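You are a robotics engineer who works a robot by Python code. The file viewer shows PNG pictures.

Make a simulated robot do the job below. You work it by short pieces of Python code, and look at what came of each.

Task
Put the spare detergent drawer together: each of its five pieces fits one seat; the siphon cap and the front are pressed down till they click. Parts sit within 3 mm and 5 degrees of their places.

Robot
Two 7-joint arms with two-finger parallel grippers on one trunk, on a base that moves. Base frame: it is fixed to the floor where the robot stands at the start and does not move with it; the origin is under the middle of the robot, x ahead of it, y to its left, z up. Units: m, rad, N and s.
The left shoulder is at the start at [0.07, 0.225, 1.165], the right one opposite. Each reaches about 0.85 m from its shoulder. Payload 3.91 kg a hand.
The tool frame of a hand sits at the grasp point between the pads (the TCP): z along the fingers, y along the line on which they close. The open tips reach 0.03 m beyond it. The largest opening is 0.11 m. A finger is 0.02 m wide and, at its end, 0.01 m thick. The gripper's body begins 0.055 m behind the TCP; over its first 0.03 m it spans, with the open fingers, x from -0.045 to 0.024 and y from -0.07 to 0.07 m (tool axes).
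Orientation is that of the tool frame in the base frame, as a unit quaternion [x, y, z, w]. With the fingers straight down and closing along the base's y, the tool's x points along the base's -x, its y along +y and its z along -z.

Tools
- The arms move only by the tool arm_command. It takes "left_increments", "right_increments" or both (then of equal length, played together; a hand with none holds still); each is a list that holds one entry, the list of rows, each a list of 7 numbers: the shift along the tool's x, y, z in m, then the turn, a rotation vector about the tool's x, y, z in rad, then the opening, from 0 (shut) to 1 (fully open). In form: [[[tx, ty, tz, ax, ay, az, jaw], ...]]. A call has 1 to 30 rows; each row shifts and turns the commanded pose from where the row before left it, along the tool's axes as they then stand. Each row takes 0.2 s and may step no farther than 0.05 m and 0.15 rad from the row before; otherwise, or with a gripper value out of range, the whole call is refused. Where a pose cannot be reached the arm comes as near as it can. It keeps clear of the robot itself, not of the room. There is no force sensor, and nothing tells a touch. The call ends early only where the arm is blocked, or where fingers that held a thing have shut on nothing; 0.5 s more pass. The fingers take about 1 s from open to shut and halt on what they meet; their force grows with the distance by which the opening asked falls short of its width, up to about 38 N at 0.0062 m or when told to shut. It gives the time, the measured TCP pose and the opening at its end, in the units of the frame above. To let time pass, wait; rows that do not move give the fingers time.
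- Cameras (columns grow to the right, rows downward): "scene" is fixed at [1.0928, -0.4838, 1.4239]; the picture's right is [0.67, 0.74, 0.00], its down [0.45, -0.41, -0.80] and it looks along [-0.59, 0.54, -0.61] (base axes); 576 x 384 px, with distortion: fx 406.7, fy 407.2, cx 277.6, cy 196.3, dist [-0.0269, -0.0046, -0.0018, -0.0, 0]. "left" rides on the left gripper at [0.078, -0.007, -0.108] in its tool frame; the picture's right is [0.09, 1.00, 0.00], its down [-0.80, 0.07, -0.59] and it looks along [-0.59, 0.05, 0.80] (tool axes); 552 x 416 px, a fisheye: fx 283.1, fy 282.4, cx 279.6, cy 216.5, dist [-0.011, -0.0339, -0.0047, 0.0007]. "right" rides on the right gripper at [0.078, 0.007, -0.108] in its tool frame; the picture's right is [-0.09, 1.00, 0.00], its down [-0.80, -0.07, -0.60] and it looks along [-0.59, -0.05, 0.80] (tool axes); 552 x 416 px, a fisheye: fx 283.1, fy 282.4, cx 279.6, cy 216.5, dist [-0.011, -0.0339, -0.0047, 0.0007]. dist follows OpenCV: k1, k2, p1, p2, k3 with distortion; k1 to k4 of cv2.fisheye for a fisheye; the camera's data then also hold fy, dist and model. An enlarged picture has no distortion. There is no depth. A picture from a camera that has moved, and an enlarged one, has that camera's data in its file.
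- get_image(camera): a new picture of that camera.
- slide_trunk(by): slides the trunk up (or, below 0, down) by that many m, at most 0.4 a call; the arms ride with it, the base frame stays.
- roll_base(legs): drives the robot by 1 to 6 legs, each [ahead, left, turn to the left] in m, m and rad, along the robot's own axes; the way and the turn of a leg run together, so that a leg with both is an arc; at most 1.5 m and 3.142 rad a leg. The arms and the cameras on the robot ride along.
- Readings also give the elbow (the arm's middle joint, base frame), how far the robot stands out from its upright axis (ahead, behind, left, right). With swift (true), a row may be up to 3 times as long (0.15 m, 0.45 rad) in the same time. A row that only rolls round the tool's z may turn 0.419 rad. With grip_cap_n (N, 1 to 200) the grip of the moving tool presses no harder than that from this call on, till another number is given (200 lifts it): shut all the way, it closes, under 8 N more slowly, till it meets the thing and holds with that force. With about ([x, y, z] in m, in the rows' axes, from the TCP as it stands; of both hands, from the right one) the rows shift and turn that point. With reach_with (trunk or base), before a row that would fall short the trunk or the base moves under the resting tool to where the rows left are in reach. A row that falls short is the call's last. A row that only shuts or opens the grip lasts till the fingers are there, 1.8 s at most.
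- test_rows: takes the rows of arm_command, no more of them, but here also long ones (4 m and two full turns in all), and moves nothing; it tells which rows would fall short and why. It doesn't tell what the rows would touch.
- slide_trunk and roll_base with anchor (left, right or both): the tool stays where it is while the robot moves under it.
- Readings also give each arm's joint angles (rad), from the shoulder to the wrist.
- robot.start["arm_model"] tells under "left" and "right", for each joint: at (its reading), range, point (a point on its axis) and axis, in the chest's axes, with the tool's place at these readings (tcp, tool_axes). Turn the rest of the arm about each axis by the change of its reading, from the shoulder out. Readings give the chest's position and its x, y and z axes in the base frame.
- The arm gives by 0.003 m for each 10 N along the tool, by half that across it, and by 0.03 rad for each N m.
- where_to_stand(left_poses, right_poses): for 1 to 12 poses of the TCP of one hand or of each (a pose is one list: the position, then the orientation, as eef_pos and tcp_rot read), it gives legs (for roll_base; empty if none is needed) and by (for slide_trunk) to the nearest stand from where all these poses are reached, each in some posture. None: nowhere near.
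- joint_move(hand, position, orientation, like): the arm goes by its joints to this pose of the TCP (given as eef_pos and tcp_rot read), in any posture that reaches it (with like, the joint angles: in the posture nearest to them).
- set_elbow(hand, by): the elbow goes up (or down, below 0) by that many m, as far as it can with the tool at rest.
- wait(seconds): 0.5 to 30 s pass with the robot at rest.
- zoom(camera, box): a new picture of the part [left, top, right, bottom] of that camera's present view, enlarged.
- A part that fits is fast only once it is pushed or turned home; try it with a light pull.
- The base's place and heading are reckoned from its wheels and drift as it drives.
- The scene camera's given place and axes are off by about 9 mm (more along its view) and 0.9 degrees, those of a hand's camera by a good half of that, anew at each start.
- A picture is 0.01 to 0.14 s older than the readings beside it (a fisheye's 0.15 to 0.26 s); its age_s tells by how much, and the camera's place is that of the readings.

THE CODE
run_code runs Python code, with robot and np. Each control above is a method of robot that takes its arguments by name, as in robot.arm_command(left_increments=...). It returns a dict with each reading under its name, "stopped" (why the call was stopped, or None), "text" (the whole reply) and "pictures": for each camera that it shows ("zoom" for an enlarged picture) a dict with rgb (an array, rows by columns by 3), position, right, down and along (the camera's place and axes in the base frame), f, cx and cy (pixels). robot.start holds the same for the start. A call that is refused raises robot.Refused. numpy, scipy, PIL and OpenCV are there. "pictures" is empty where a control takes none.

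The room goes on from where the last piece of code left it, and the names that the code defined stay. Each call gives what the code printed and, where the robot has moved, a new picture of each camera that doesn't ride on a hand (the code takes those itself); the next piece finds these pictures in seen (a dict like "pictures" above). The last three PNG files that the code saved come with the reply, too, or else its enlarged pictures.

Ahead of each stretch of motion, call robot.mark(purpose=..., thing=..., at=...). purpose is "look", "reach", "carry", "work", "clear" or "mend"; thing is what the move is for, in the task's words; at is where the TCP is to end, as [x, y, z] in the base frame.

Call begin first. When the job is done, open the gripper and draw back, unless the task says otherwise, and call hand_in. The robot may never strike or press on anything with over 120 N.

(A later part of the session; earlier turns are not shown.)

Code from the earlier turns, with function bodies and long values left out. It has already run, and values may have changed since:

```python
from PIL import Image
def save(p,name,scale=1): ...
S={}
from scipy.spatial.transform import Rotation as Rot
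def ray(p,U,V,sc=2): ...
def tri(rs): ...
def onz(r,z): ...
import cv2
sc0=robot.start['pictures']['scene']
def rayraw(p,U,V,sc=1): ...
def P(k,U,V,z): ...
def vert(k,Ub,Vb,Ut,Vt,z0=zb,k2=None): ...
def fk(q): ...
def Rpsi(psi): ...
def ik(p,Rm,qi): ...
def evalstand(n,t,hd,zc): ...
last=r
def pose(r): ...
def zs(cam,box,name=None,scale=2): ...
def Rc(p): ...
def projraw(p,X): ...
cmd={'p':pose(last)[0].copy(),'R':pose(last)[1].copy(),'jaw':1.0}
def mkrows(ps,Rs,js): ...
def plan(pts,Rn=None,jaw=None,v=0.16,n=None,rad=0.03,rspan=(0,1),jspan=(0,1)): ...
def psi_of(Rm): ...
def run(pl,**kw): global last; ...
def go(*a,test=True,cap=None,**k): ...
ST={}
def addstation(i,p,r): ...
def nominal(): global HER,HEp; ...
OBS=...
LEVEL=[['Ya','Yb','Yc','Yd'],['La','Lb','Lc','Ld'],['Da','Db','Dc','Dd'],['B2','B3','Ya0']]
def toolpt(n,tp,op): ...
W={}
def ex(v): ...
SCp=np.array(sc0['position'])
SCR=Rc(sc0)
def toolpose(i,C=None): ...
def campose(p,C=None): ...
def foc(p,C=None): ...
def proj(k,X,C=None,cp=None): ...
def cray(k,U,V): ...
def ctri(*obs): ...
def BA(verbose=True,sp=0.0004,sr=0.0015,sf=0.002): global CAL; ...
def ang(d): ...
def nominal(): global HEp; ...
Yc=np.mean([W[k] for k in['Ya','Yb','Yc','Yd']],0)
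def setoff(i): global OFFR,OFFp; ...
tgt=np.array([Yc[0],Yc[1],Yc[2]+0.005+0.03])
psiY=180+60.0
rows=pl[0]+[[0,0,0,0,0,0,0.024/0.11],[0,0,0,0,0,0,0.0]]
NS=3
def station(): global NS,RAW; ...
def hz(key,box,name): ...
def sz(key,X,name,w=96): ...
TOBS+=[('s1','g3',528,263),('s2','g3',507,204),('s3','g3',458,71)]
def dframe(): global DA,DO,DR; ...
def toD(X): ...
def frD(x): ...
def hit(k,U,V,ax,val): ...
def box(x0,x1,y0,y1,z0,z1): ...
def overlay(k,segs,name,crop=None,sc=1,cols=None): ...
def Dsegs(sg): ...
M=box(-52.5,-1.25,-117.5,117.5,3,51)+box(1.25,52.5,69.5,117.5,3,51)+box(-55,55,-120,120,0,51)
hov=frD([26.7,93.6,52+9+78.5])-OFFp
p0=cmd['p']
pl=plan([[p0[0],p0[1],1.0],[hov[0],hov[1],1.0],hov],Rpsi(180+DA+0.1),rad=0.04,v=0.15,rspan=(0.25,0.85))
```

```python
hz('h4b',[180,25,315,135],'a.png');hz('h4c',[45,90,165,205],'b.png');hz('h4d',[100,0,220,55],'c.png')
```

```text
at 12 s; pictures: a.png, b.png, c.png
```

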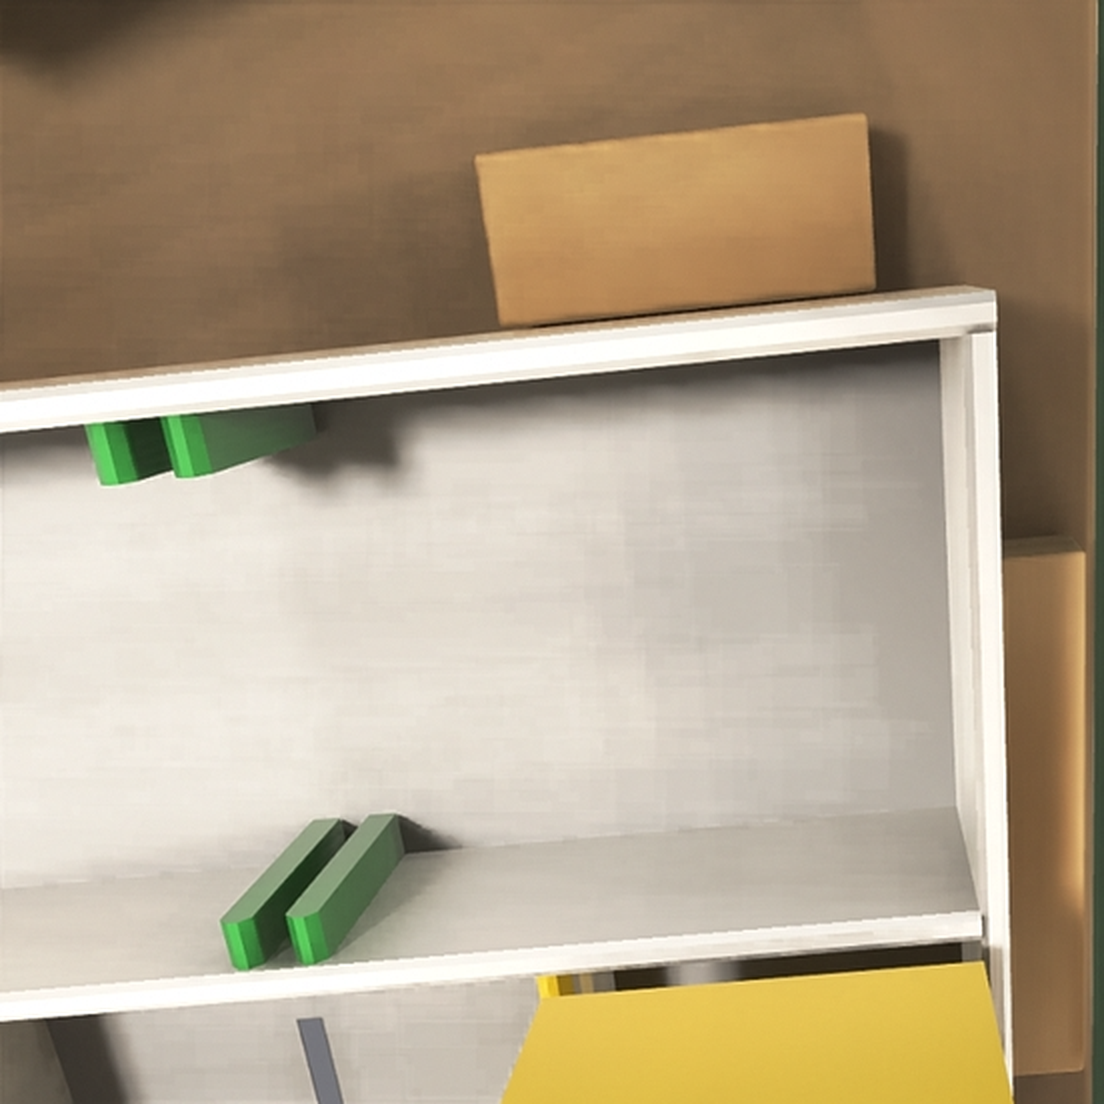

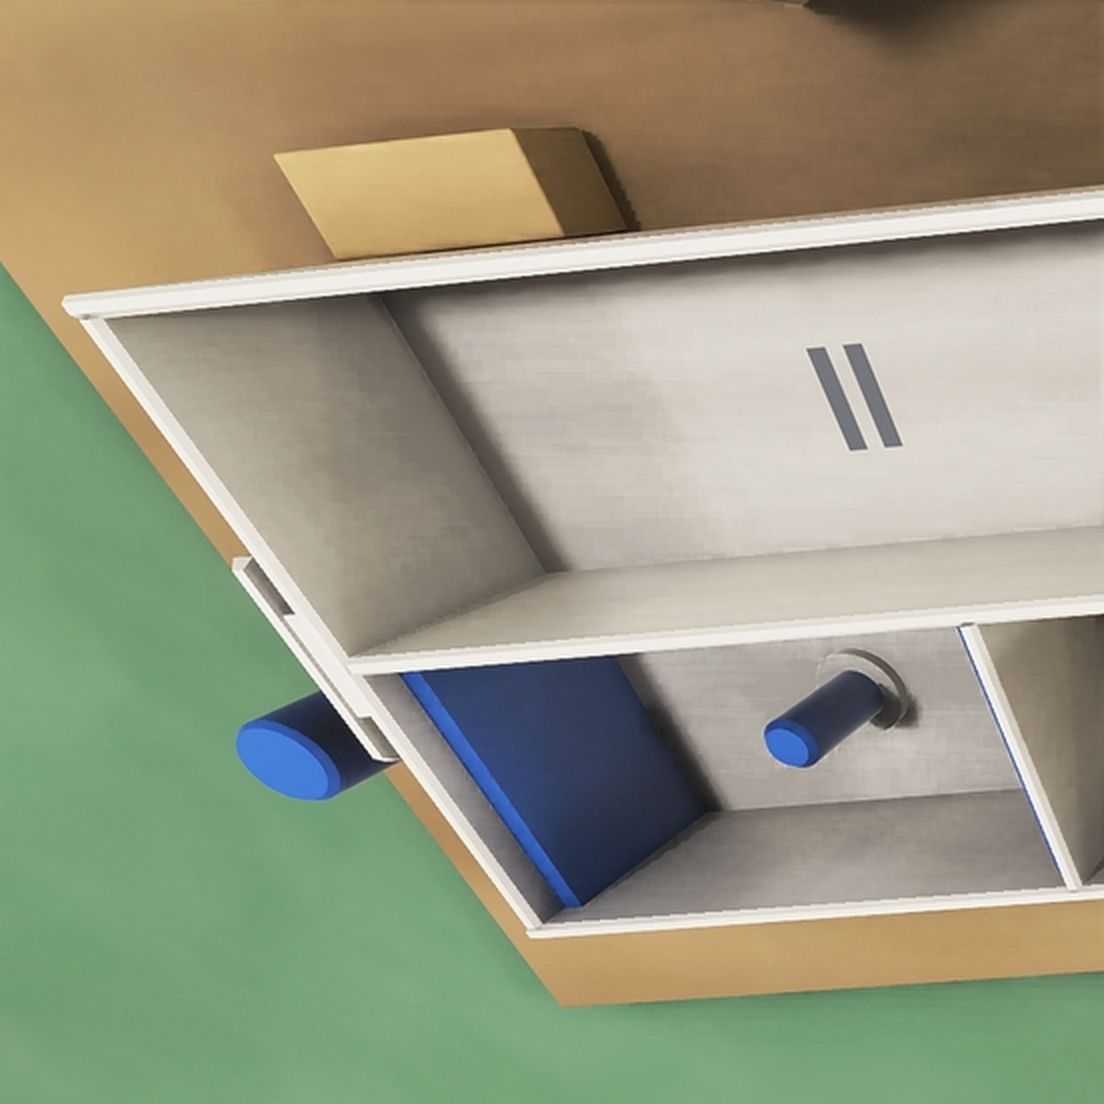

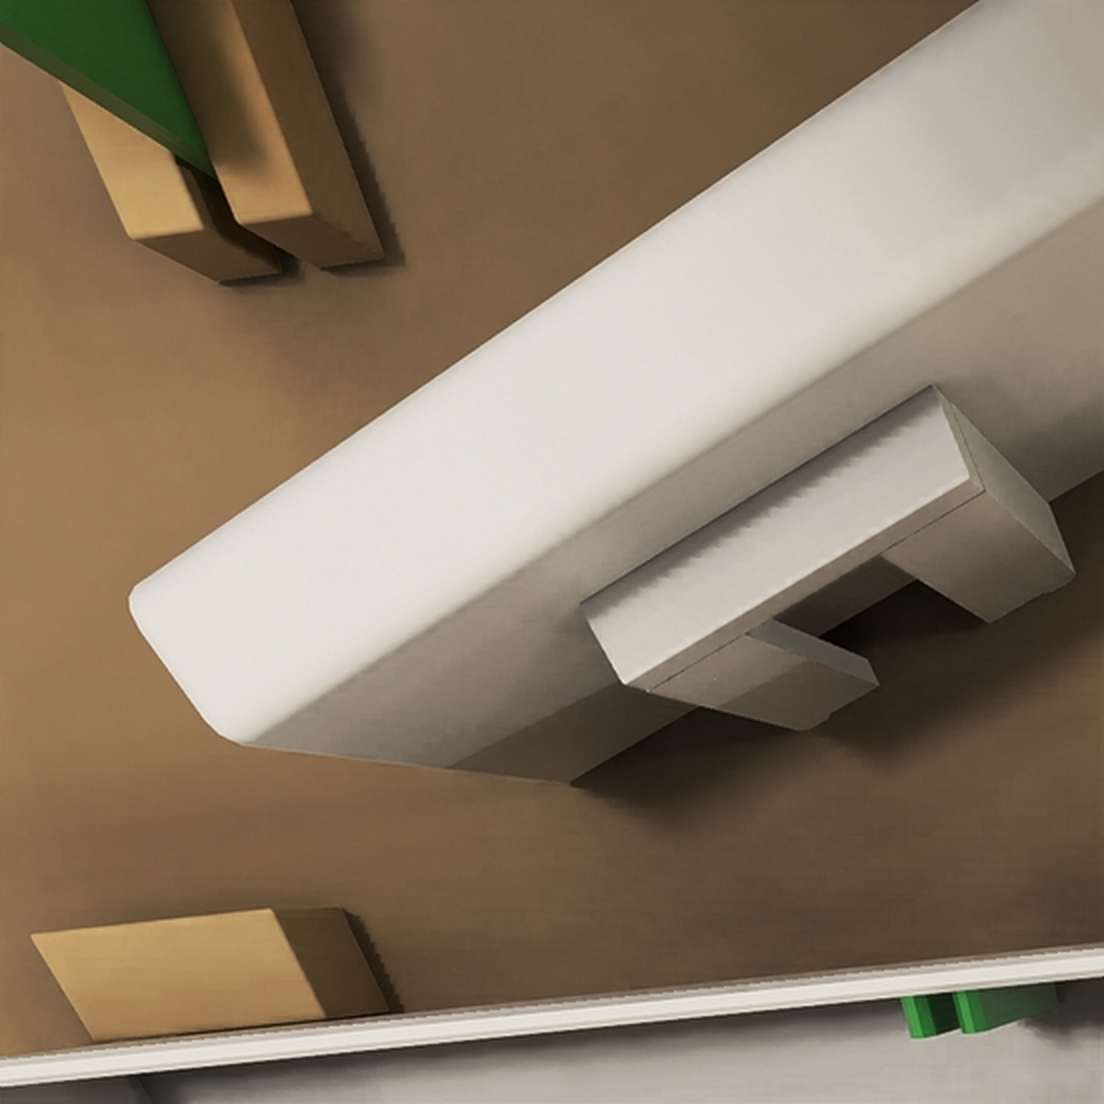

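```python
for i,(a,b) in enumerate(zip([(446,279),(456,266),(554,318),(544,332),(466,252),(476,239),(574,291),(564,304)],[(806,349),(825,347),(868,449),(850,451),(843,345),(861,343),(903,446),(885,448)])): OBS['i%d'%i]=[('dr1',*a),('h4c',*b)]
OBS['m1']+=[('h4c',274,155),('h4d',31,935)];OBS['m2']+=[('h4c',512,128),('h4d',273,908)]
OBS['m3']=[('dr2',176,321),('h4b',475,156),('h1a',661,391)];OBS['m4']=[('dr2',277,198),('h4b',865,113),('h1a',833,515)]
OBS['peg']=[('dr1',794,433),('h4c',788,745)];OBS['cap']+=[('h4c',283,760)]
OBS['Ya4']=[('g4',484,243),('h4a',314,478)];OBS['Yd4']=[('g4',572,124),('h4a',786,440)];OBS['Yc4']=[('g4',814,221),('h4a',794,858)];OBS['Ya04']=[('g4',444,390),('h4a',367,346)]
OBS['Da']+=[('h4c',64,297)];OBS['Db']+=[('h4c',530,938)];OBS['Dd']+=[('h4b',996,291)];OBS['B3']+=[('h4a',854,773)]
for i,(a,b) in enumerate(zip([(541,395),(579,402),(631,249),(595,241)],[(581,604),(623,684),(972,477),(933,384)])): OBS['ch%d'%i]=[('p3',*a),('h4d',*b)]
LEVEL+=[['m1','m2','m3','m4']]
BA(sp=0.0006);setoff(4);dframe();print(DO,DA)
for k in ['Da','Db','Dc','Dd','i0','i2','i5','i6','m1','m2','m3','m4','peg','cap','Ya4','Yd4','Yc4','Ya04','Ya0','ch0','ch1','ch2','ch3']: print(k,toD(W[k]).round(2))
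zt=toD(W['Ya4'])[2];z0_=toD(W['Ya04'])[2]
print('Yb',hit('g4',731,346,2,zt),'Yb0',hit('g4',683,496,2,z0_),'Yd0',hit('h4a',759,313,2,z0_))
zf=np.mean([toD(W['i%d'%i])[2] for i in range(8)]);print('floor',zf)
print('back inner floor',hit('h4b',957,806,2,zf),hit('h4b',940,345,2,zf),'front inner',hit('h4c',548,573,2,zf),'far',hit('h4c',709,812,2,zf),hit('h4a',300,556,2,zf))
print('midwall end',hit('h4b',980,911,2,51),hit('h4b',982,937,2,51.5),'yellow',hit('h4b',537,978,2,40),hit('h4b',557,976,2,40))
print(hit('dr2',661,393,2,zf),hit('dr2',544,563,2,zf),hit('dr2',378,268,2,zf))
print('rails',[hit('h4b',u,v,2,50.5) for u,v in [(111,484),(185,477),(236,922),(302,916)]])
```

```text
Ya0 p1 [0.8 2.7]
Dd dr2 [-3.2 -0.2]
cost 41.266501551375626 170
sc [-0.0097 -0.0028 -0.0075 -0.0038 -0.0044 -0.0051] [0.0016 0.0016 0.0017 0.0012 0.0013 0.0014]
he [ 0.0079  0.0056 -0.0059  0.0054 -0.0114 -0.005 ] [0.0006 0.0001 0.0006 0.0008 0.0015 0.0012]
tp [ 0.0238  0.0251  0.0459 -0.0644  0.01    0.0287  0.0006] fs [-0.      0.0006] [0.0019 0.0014]
0 [ 0. -0.  0.  0. -0. -0.]
1 [ 0.1 -0.1  0.  -0.4 -1.  -1. ]
2 [ 0.4 -0.3 -0.5  1.2  1.2 -0.9]
3 [-0.1 -0.1  0.   0.5  0.5  0.1]
4 [-0.4  0.6  0.5 -0.1  0.3  0.9]
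sd first pt [0.0005 0.0005 0.0007]
true [0.8621 0.1145 0.9502] psi 190.18 zaxis [-0.0054 -0.0009 -1.    ] off mm [ 0.12 -0.83 -0.57] deg [-0.05  0.31 -0.05]
[0.852  0.0172 0.8117] 10.079028962199601
Da [ -54.77 -120.22   51.68]
Db [  54.77 -120.32   52.54]
Dc [ 54.82 120.19  52.23]
Dd [-54.82 120.35  52.12]
i0 [-35.35 -45.5    5.01]
i2 [-18.27 -42.03   4.84]
i5 [-35.44 -35.24   4.83]
i6 [-18.23 -35.23   4.78]
m1 [ -69.77 -110.06   15.98]
m2 [-69.77 -70.05  16.13]
m3 [-69.67  70.46  16.06]
m4 [-69.78 110.14  16.01]
peg [ 26.83 -64.01  34.07]
cap [  22.5  -165.28   33.14]
Ya4 [  0.73  70.93 102.01]
Yd4 [  0.65 116.95 101.93]
Yc4 [ 50.06 116.85 101.98]
Ya04 [ 0.83 70.94 62.26]
Ya0 [-235.15  -48.24    0.75]
ch0 [-92.12  12.48  54.82]
ch1 [-84.99  14.49  55.54]
ch2 [-98.21  60.68  55.3 ]
ch3 [-105.29   58.51   55.24]
Yb [ 49.64  71.09 102.01] Yb0 [50.13 70.81 62.26] Yd0 [  0.74 116.9   62.26]
floor 4.879796420875354
back inner floor [ -1.32 117.25   4.88] [-49.67 117.25   4.88] front inner [  -1.25 -116.58    4.88] far [  52.35 -112.69    4.88] [51.99 43.13  4.88]
midwall end [ -1.19 117.29  51.  ] [  1.41 117.4   51.5 ] yellow [ 5.3  66.51 40.  ] [ 5.26 68.86 40.  ]
[  1.91 117.04   4.88] [ 2.03 66.51  4.88] [-51.05 116.49   4.88]
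rails [array([-46.92,  36.36,  50.5 ]), array([-46.9 ,  43.54,  50.5 ]), array([-6.39, 37.04, 50.5 ]), array([-6.43, 44.34, 50.5 ])]
at 12 s; pictures: none, as the robot has not moved
```

```python
def dD(x): return np.array(x)@DR.T/1000
p0=cmd['p'].copy()
go([p0+dD([1.3,-0.5,-3]),p0+dD([1.3,-0.5,-17])],v=0.022,rad=0.002)
ez=(pose(last)[0]-cmd['p']-OFFp)[2]
if ez<0.0025:
    go([p0+dD([1.3,-0.5,-55.8])],v=0.035)
station();hz('h5a',[185,80,355,250],'a.png');sz('g5',frD([20,90,50]),'b.png',96)
```

```text
rows 4 t 13.5 stopped None pos [0.8622 0.1138 0.9338] err mm [-1.1 -1.2  0. ] rot err deg [-0.01  0.11 -0.02] open 0.0028 
 q [-0.684, 2.224, 0.12, 1.319, -1.019, 0.635, 2.651] chest [0.1454, -0.0164, 1.164] base [0.1428, -0.0172, 1.051]
rows 6 t 15.1 stopped None pos [0.8627 0.1139 0.8943] err mm [-0.6 -1.1 -0.7] rot err deg [-0.02  0.23 -0.02] open 0.0028 
 q [-0.785, 2.192, 0.157, 1.309, -0.949, 0.59, 2.681] chest [0.1452, -0.0163, 1.164] base [0.1428, -0.0172, 1.051]
at 15 s; pictures: scene, a.png, b.png
```

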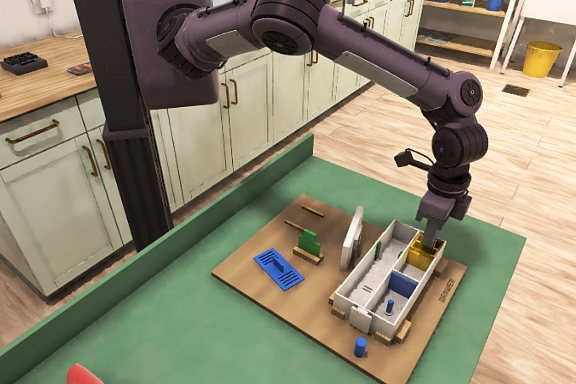

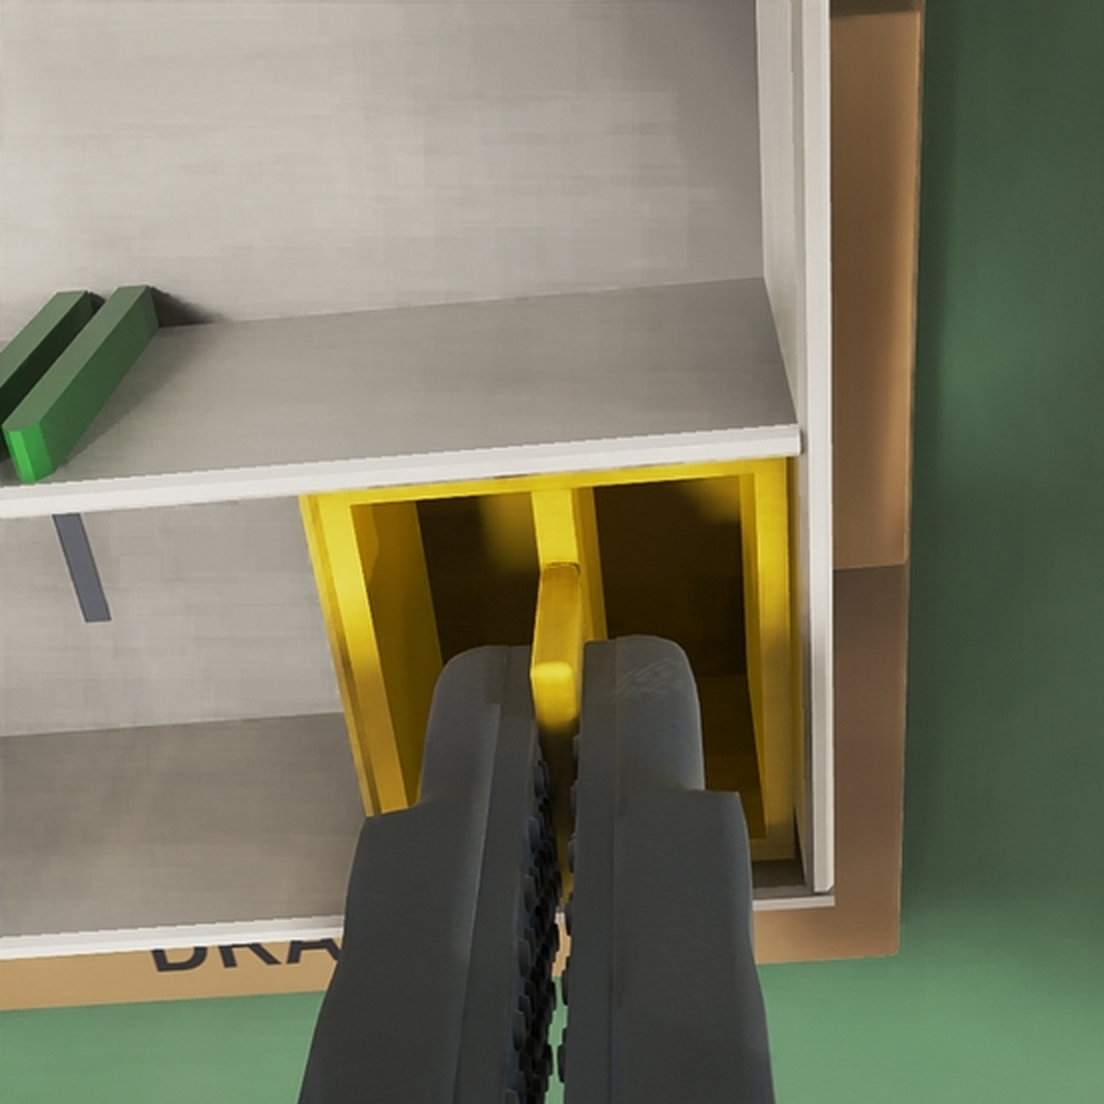

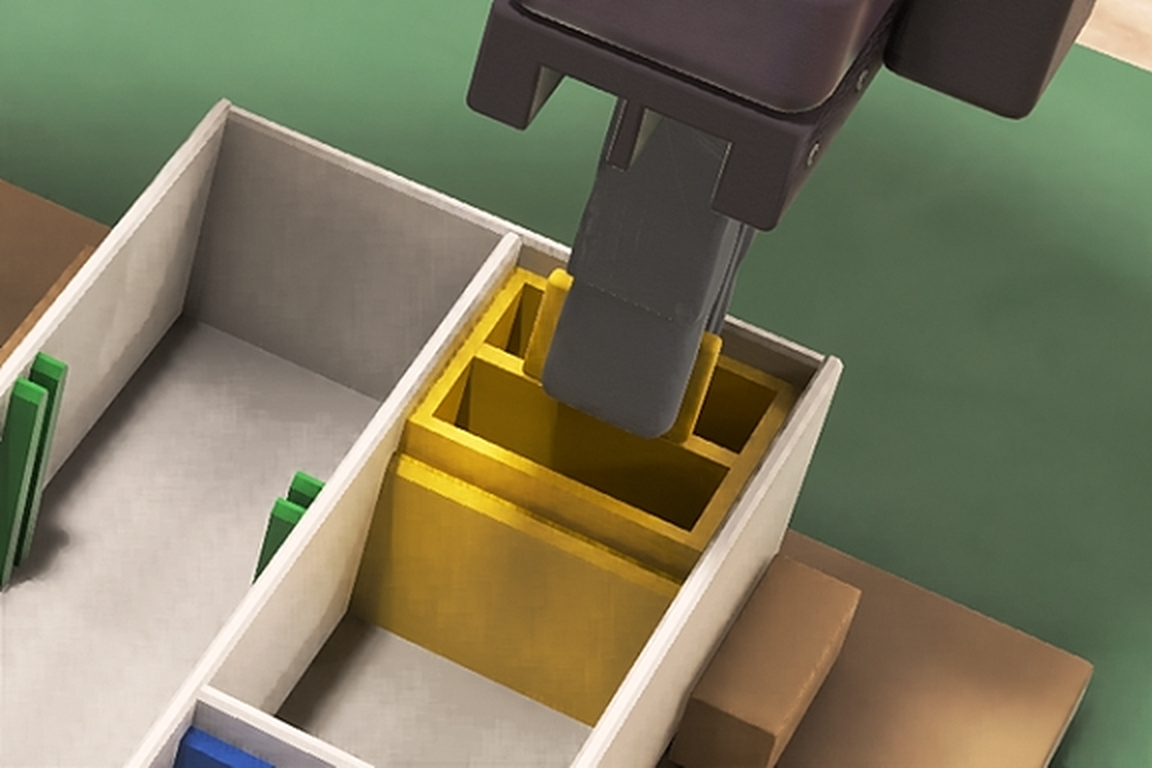

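```python
hz('h5b',[130,60,270,200],'a.png');hz('h5c',[25,130,135,240],'b.png')
OBS['Ga']=[('p1',587,416),('h3a',160,855),('h2a',34,719)];OBS['Gb']=[('p1',595,409),('h3a',181,870),('h2a',57,738)]
for k in['Ga','Gb']: X,e=ctri(*OBS[k]);print(toD(X),e)
zg=toD(X)[2]
print(hit('p1',846,536,2,zg),hit('p1',839,545,2,zg),hit('h1b',582,708,2,zg))
yg=(toD(ctri(*OBS['Ga'])[0])[1]+toD(X)[1])/2
print('tab',hit('p1',659,353,1,yg),hit('p1',791,413,1,yg),hit('p1',775,513,1,yg-4),hit('p1',644,452,1,yg-4))
sz('gdiv',frD([-165,yg,35]),'c.png',64)
```

```text
[-189.7982  -34.205    46.4535] [np.float64(0.1), np.float64(0.1), np.float64(0.1)]
[-189.7647  -31.4458   46.2832] [np.float64(0.2), np.float64(0.1), np.float64(0.2)]
[-140.01  -31.78   46.28] [-139.79  -34.23   46.28] [-139.66  -33.87   46.28]
tab [-177.11  -32.83   66.72] [-151.46  -32.83   67.83] [-150.67  -36.83   49.08] [-176.45  -36.83   47.91]
at 15 s; pictures: a.png, b.png, c.png
```

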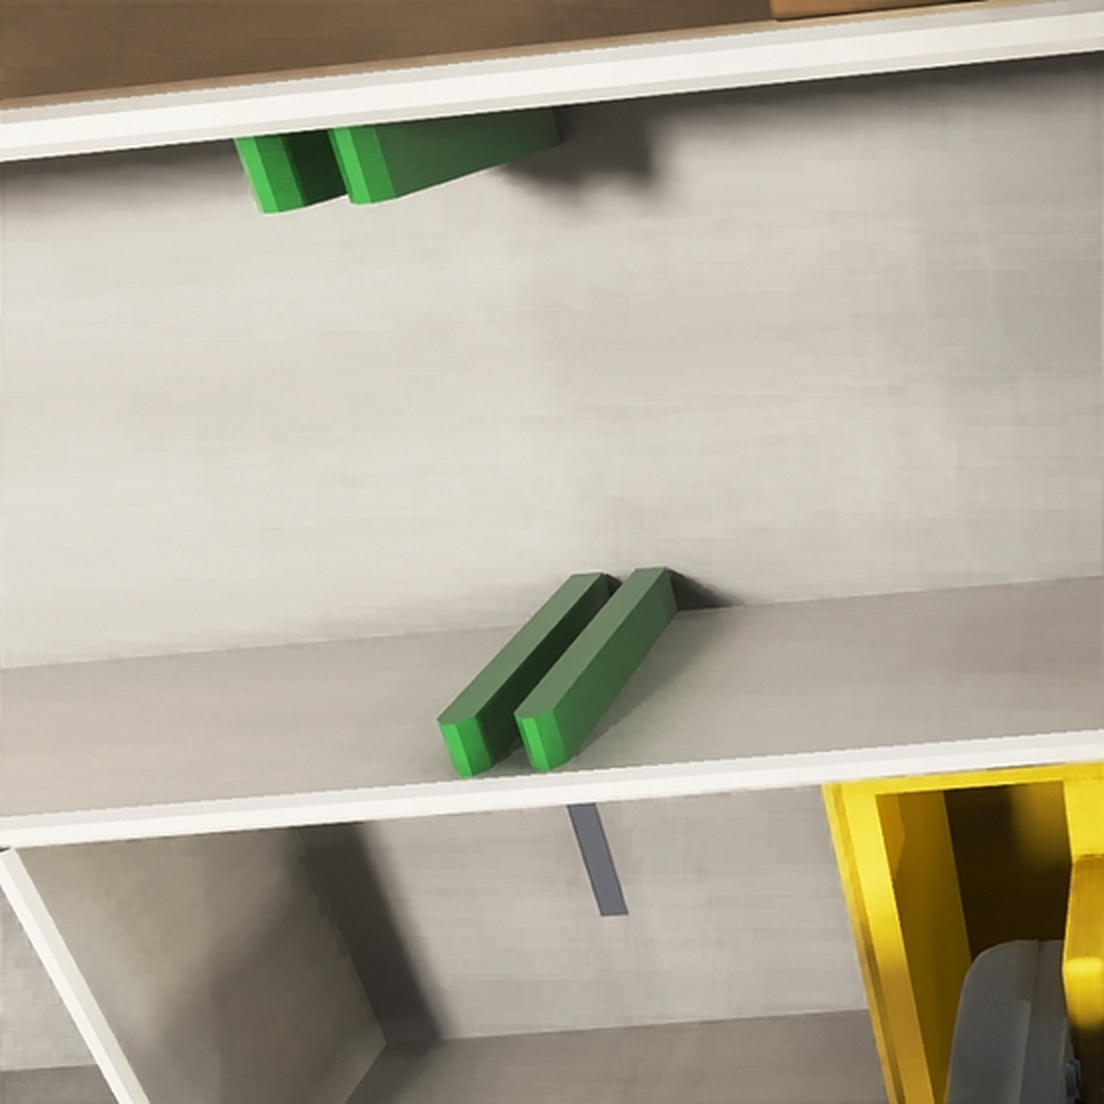

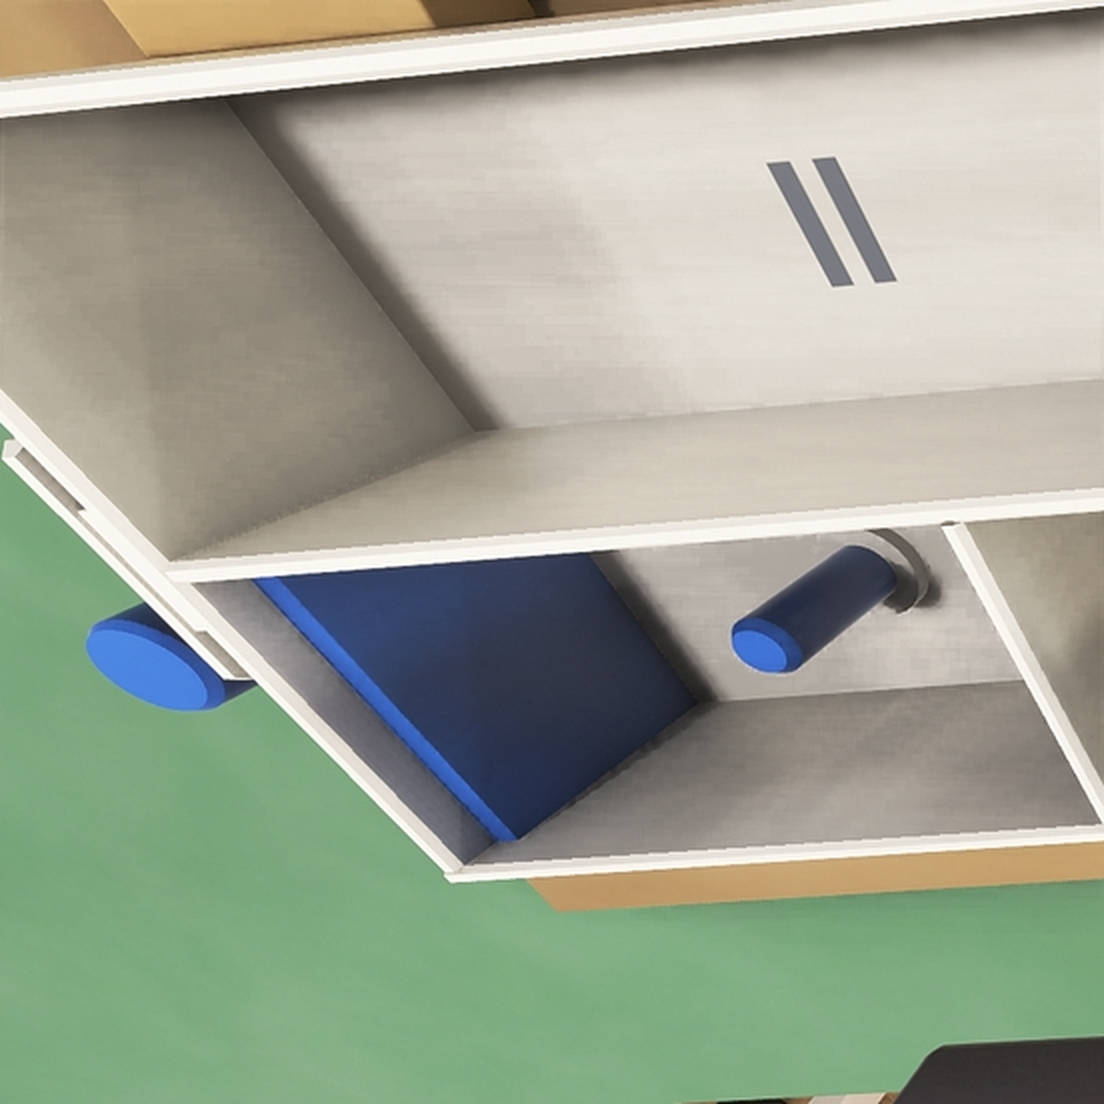

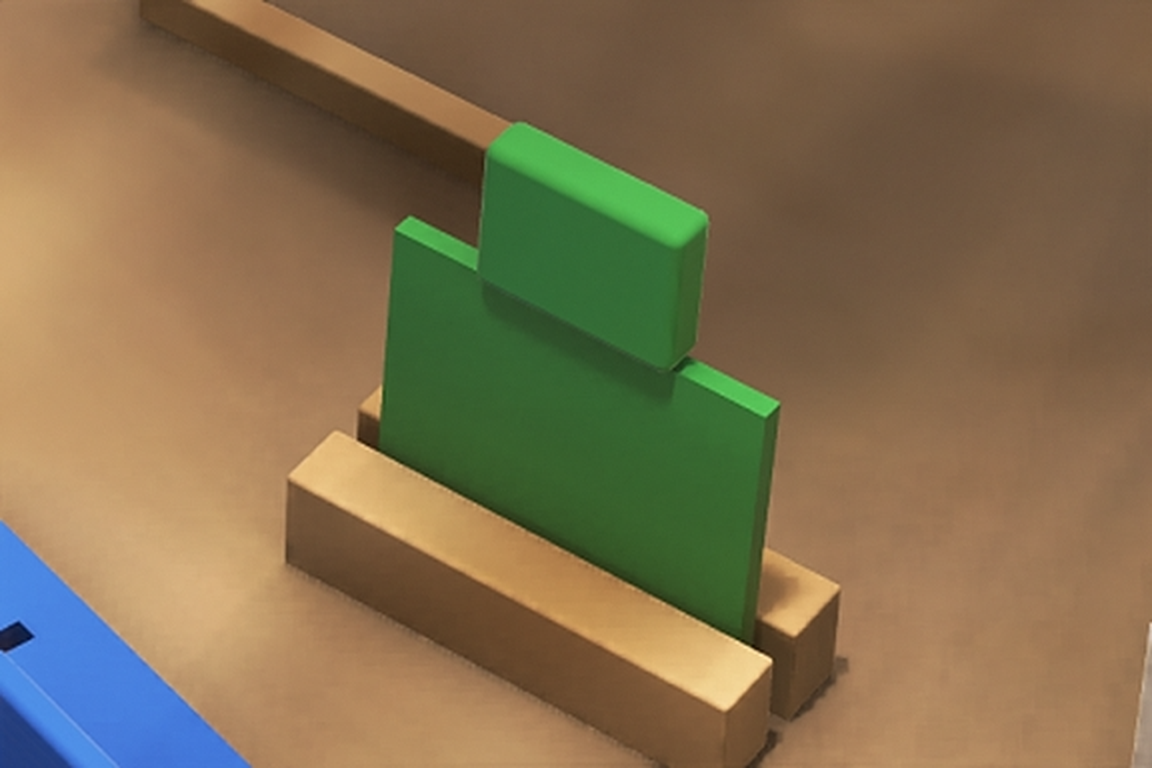

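```python
for i,b in enumerate([(766,163),(790,161),(855,285),(832,287),(812,159),(835,157),(897,280),(875,282)]): OBS['i%d'%i]+=[('h5c',*b)]
OBS['peg']+=[('h5c',758,650)];OBS['cap']+=[('h5c',147,668)];OBS['B3']+=[('h5a',899,954),('g5',1094,665)];OBS['Dc']+=[('h5a',834,905)];OBS['Db']+=[('h5c',449,883)]
OBS['ra']=[('dr2',475,452),('h4b',236,922),('h5b',457,723)];OBS['rb']=[('dr2',495,426),('h4b',302,916),('h5b',534,716)]
OBS['rc']=[('dr2',239,343),('h4b',111,484),('h5b',271,212)];OBS['rd']=[('dr2',260,317),('h4b',185,477),('h5b',361,203)]
OBS['Yi5']=[('g5',432,415),('h5a',350,505)];OBS['Yi5b']=[('g5',526,283),('h5a',756,473)]
BA(sp=0.0006);setoff(5);dframe()
for k in['ra','rb','rc','rd','Yi5','Yi5b','Ga','Gb','peg','cap']: print(k,toD(W[k]).round(2))
print([hit('h5b',u,v,2,4.6) for u,v in [(575,575),(604,573),(637,569),(667,567)]])
p0=cmd['p'].copy()
pl=plan([p0+[0,0,-0.001]],n=1)
run((pl[0]+[[0,0,0,0,0,0,0.016/0.11]],pl[1],pl[2],0.016/0.11))
gd=(toD(W['Ga'])+toD(W['Gb']))/2+[24.95,0,0];gd[2]=80.5
hov=frD(gd+[0,0,30])-np.array([-0.0005,-0.0006,0])
robot.mark(purpose='clear',thing='yellow cup piece of the drawer',at=[float(p0[0]),float(p0[1]),0.95])
robot.mark(purpose='reach',thing='green divider piece of the drawer',at=[float(x) for x in frD(gd)])
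pl=plan([[p0[0],p0[1],0.955],[hov[0],hov[1],0.955],hov],Rpsi(180+DA+0.1),0.03/0.11,rad=0.03,v=0.15,jspan=(0.35,0.7))
t=robot.test_rows(right_increments=[pl[0]])['text'];print(t)
if t.startswith('every'):
    run(pl);station();hz('h6a',[185,80,355,250],'a.png');sz('g6',frD([20,90,50]),'b.png',96);hz('h6b',[110,60,250,200],'c.png')
```

```text
Ya0 p1 [0.8 2.8]
Dd dr2 [-3.1 -0.1]
cost 52.6167102158507 218
sc [-0.0095 -0.0028 -0.0079 -0.0037 -0.0041 -0.0048] [0.0014 0.0015 0.0016 0.0012 0.0012 0.0013]
he [ 0.008   0.0056 -0.006   0.0054 -0.0115 -0.0048] [0.0005 0.0001 0.0006 0.0008 0.0015 0.0011]
tp [ 0.0238  0.0251  0.0459 -0.0644  0.01    0.0287  0.0006] fs [-0.      0.0007] [0.0019 0.0014]
0 [ 0. -0.  0.  0. -0.  0.]
1 [ 0.  -0.2 -0.1 -0.3 -0.8 -0.8]
2 [ 0.4 -0.4 -0.7  1.2  1.3 -0.6]
3 [-0.2 -0.2 -0.1  0.7  0.7  0.2]
4 [-0.4  0.5  0.3  0.1  0.6  1.2]
5 [ 0.2  0.2  0.7 -0.5 -0.3 -1.1]
sd first pt [0.0004 0.0005 0.0007]
true [0.863  0.1137 0.8952] psi 190.16 zaxis [-0.0038 -0.0004 -1.    ] off mm [-0.27 -1.33  0.17] deg [-0.02  0.22 -0.07]
ra [-6.19 36.99 50.13]
rb [-6.23 44.25 50.15]
rc [-46.82  36.45  50.64]
rd [-46.83  43.71  51.01]
Yi5 [ 4.78 73.05 47.12]
Yi5b [  4.8  113.08  46.96]
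Ga [-189.72  -34.13   46.48]
Gb [-189.64  -31.3    46.34]
peg [ 26.86 -64.13  34.27]
cap [  22.65 -165.17   33.01]
[array([-6.12, 34.93,  4.6 ]), array([-6.07, 38.26,  4.6 ]), array([-6.2, 42.1,  4.6]), array([-6.14, 45.53,  4.6 ])]
rows 2 t 16.1 stopped None pos [0.8626 0.1133 0.893 ] err mm [-0.7 -1.7 -1. ] rot err deg [-0.03  0.34  0.09] open 0.0158 
 q [-0.789, 2.192, 0.157, 1.307, -0.948, 0.592, 2.681] chest [0.1451, -0.0164, 1.164] base [0.1428, -0.0172, 1.051]
every row is in reach
rows 11 t 19.4 stopped None pos [ 0.6943 -0.0441  0.9204] err mm [-1.6 -0.7 -1.6] rot err deg [-0.11 -0.01  0.12] open 0.0307 
 q [0.546, 2.222, -0.916, 2.201, -1.038, 0.29, 2.7] chest [0.1431, -0.0181, 1.1637] base [0.1428, -0.0172, 1.051]
at 19 s; pictures: scene, a.png, b.png, c.png
```

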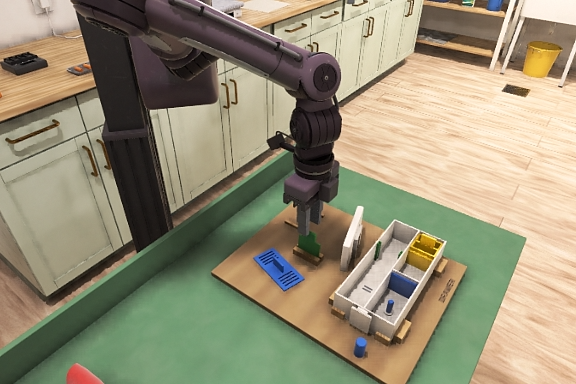

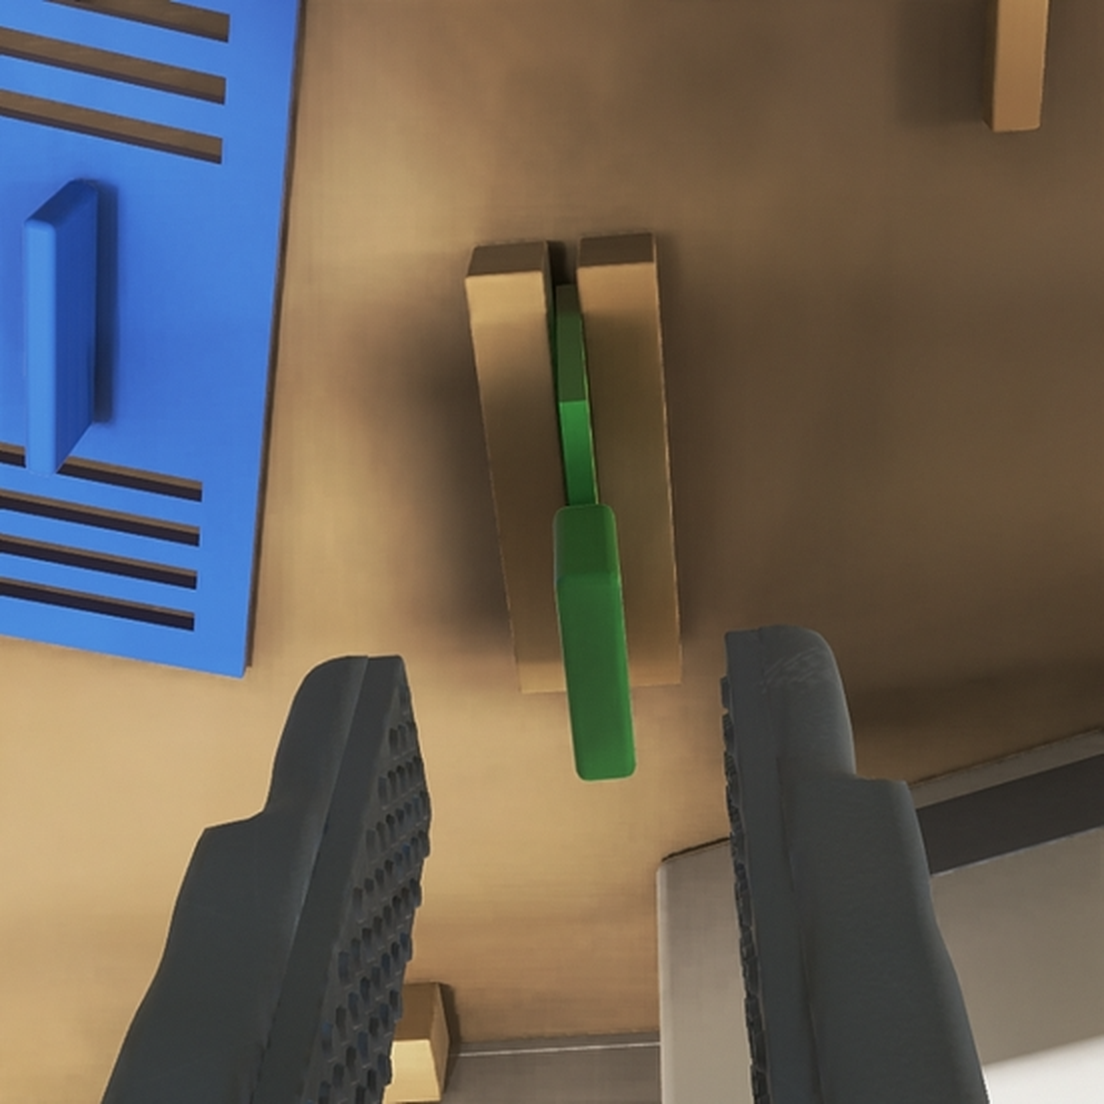

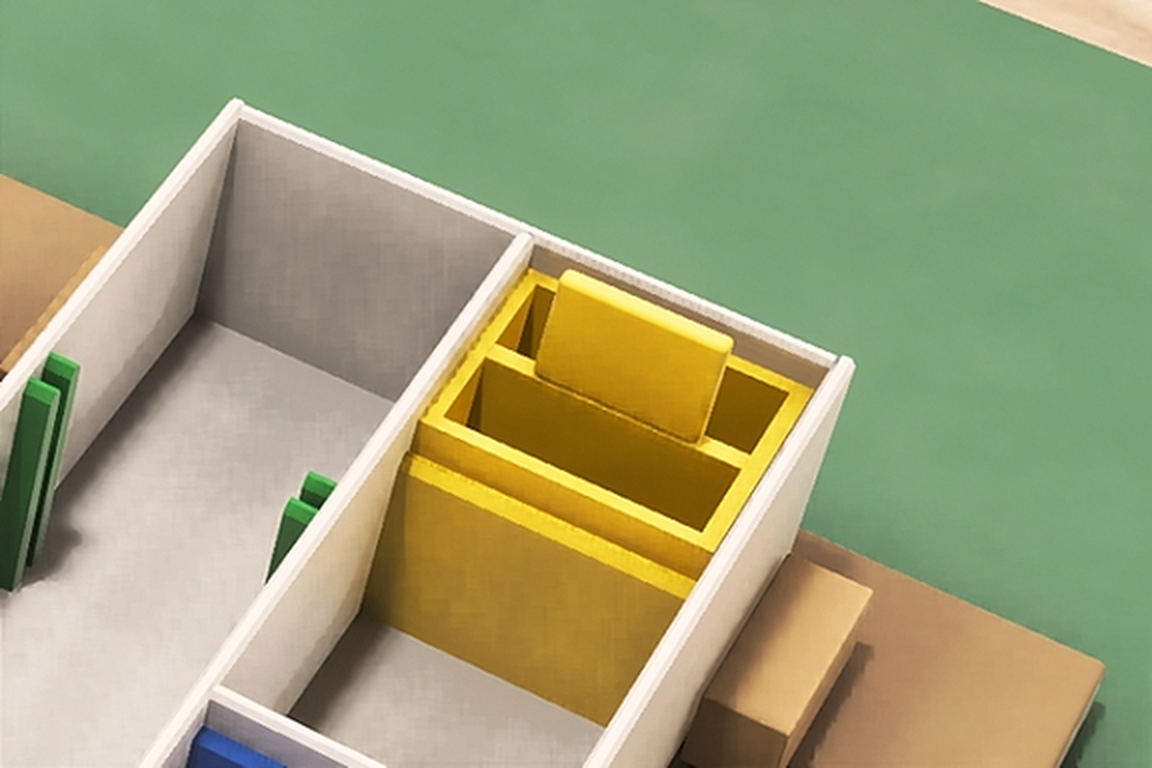

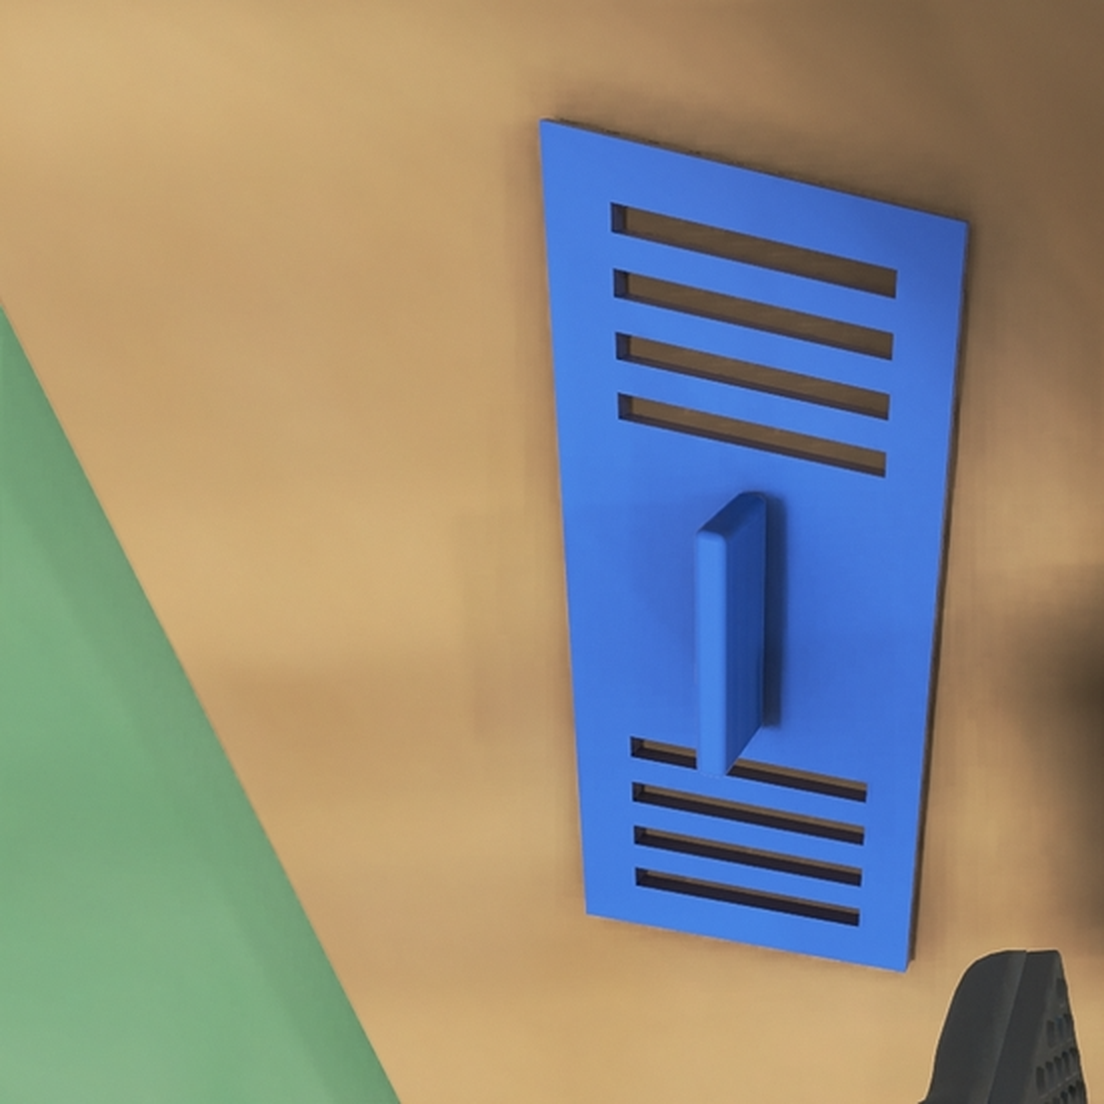

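```python
OBS['La']+=[('h6b',540,122)];OBS['Lb']+=[('h6b',587,914)];OBS['Lc']+=[('h6b',905,972),('h6a',243,678)];OBS['Ld']+=[('h6b',967,224)]
OBS['Ga']+=[('h6a',559,402)];OBS['Gb']+=[('h6a',586,400)];OBS['k1']+=[('h6a',466,277)];OBS['k2']+=[('h6a',543,272)]
TOBS+=[('fm','h6a',400,656),('fp','h6a',726,632)]
BA(sp=0.0006);setoff(6);dframe()
print('cup rim',hit('g6',443,417,1,73.05))
gd=(toD(W['Ga'])+toD(W['Gb']))/2+[24.95,0,0];gd[2]=80.5;print(gd,toD(toolpose(6)[0]))
print('bottom',hit('h6a',556,286,0,gd[0]-24.95),hit('h6a',576,285,0,gd[0]-24.95))
tgt=frD(gd)
pl=plan([tgt-OFFp],OFFR.T@Rpsi(180+DA),0.022/0.11,v=0.05)
rows=pl[0]+[[0,0,0,0,0,0,0.022/0.11],[0,0,0,0,0,0,0.0]]
run((rows,pl[1],pl[2],0.0))
station();hz('h7a',[185,80,355,250],'a.png');sz('g7',tgt+[0,0,-0.03],'b.png',96)
```

```text
Ya0 p1 [0.8 2.8]
Dd dr2 [-3.1 -0.1]
k2 h3a [ 2.6 -0.6]
fm h6a [3.  0.6]
cost 61.31205636689836 240
sc [-0.0093 -0.0018 -0.0083 -0.0037 -0.0041 -0.0042] [0.0014 0.0015 0.0016 0.0011 0.0012 0.0013]
he [ 0.0079  0.0056 -0.006   0.0052 -0.0112 -0.0051] [0.0005 0.0001 0.0006 0.0008 0.0014 0.0011]
tp [ 0.0238  0.0251  0.0459 -0.0644  0.01    0.0288  0.0007] fs [-0.0001  0.0008] [0.0019 0.0014]
0 [-0.  0.  0.  0.  0. -0.]
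1 [ 0.2 -0.1 -0.2 -0.2 -1.  -0.4]
2 [ 0.7 -0.1 -0.7  1.3  1.  -0.1]
3 [ 0.1  0.1 -0.1  0.8  0.5  0.3]
4 [-0.4  0.8  0.3  0.2  0.5  1.5]
5 [ 0.3  0.5  0.7 -0.5 -0.4 -0.8]
6 [-1.  -1.7  0.1 -0.2  0.8 -1.3]
sd first pt [0.0004 0.0004 0.0007]
true [ 0.6933 -0.0453  0.9201] psi 190.3 zaxis [-0.0011 -0.0012 -1.    ] off mm [-2.63 -1.85 -1.86] deg [-0.07  0.06  0.09]
cup rim [ 4.39 73.05 46.33]
[-164.6204  -32.6807   80.5   ] [-167.2167  -33.8174  108.5108]
bottom [-189.57  -36.11    2.97] [-189.57  -33.44    3.25]
rows 5 t 21.3 stopped None pos [ 0.6972 -0.0427  0.8936] err mm [-1.1 -0.9 -0.4] rot err deg [-0.31  0.16 -0.06] open 0.0059 
 q [0.518, 2.162, -0.962, 2.173, -0.998, 0.225, 2.7] chest [0.1432, -0.0184, 1.1637] base [0.1428, -0.0172, 1.051]
at 21 s; pictures: scene, a.png, b.png
```

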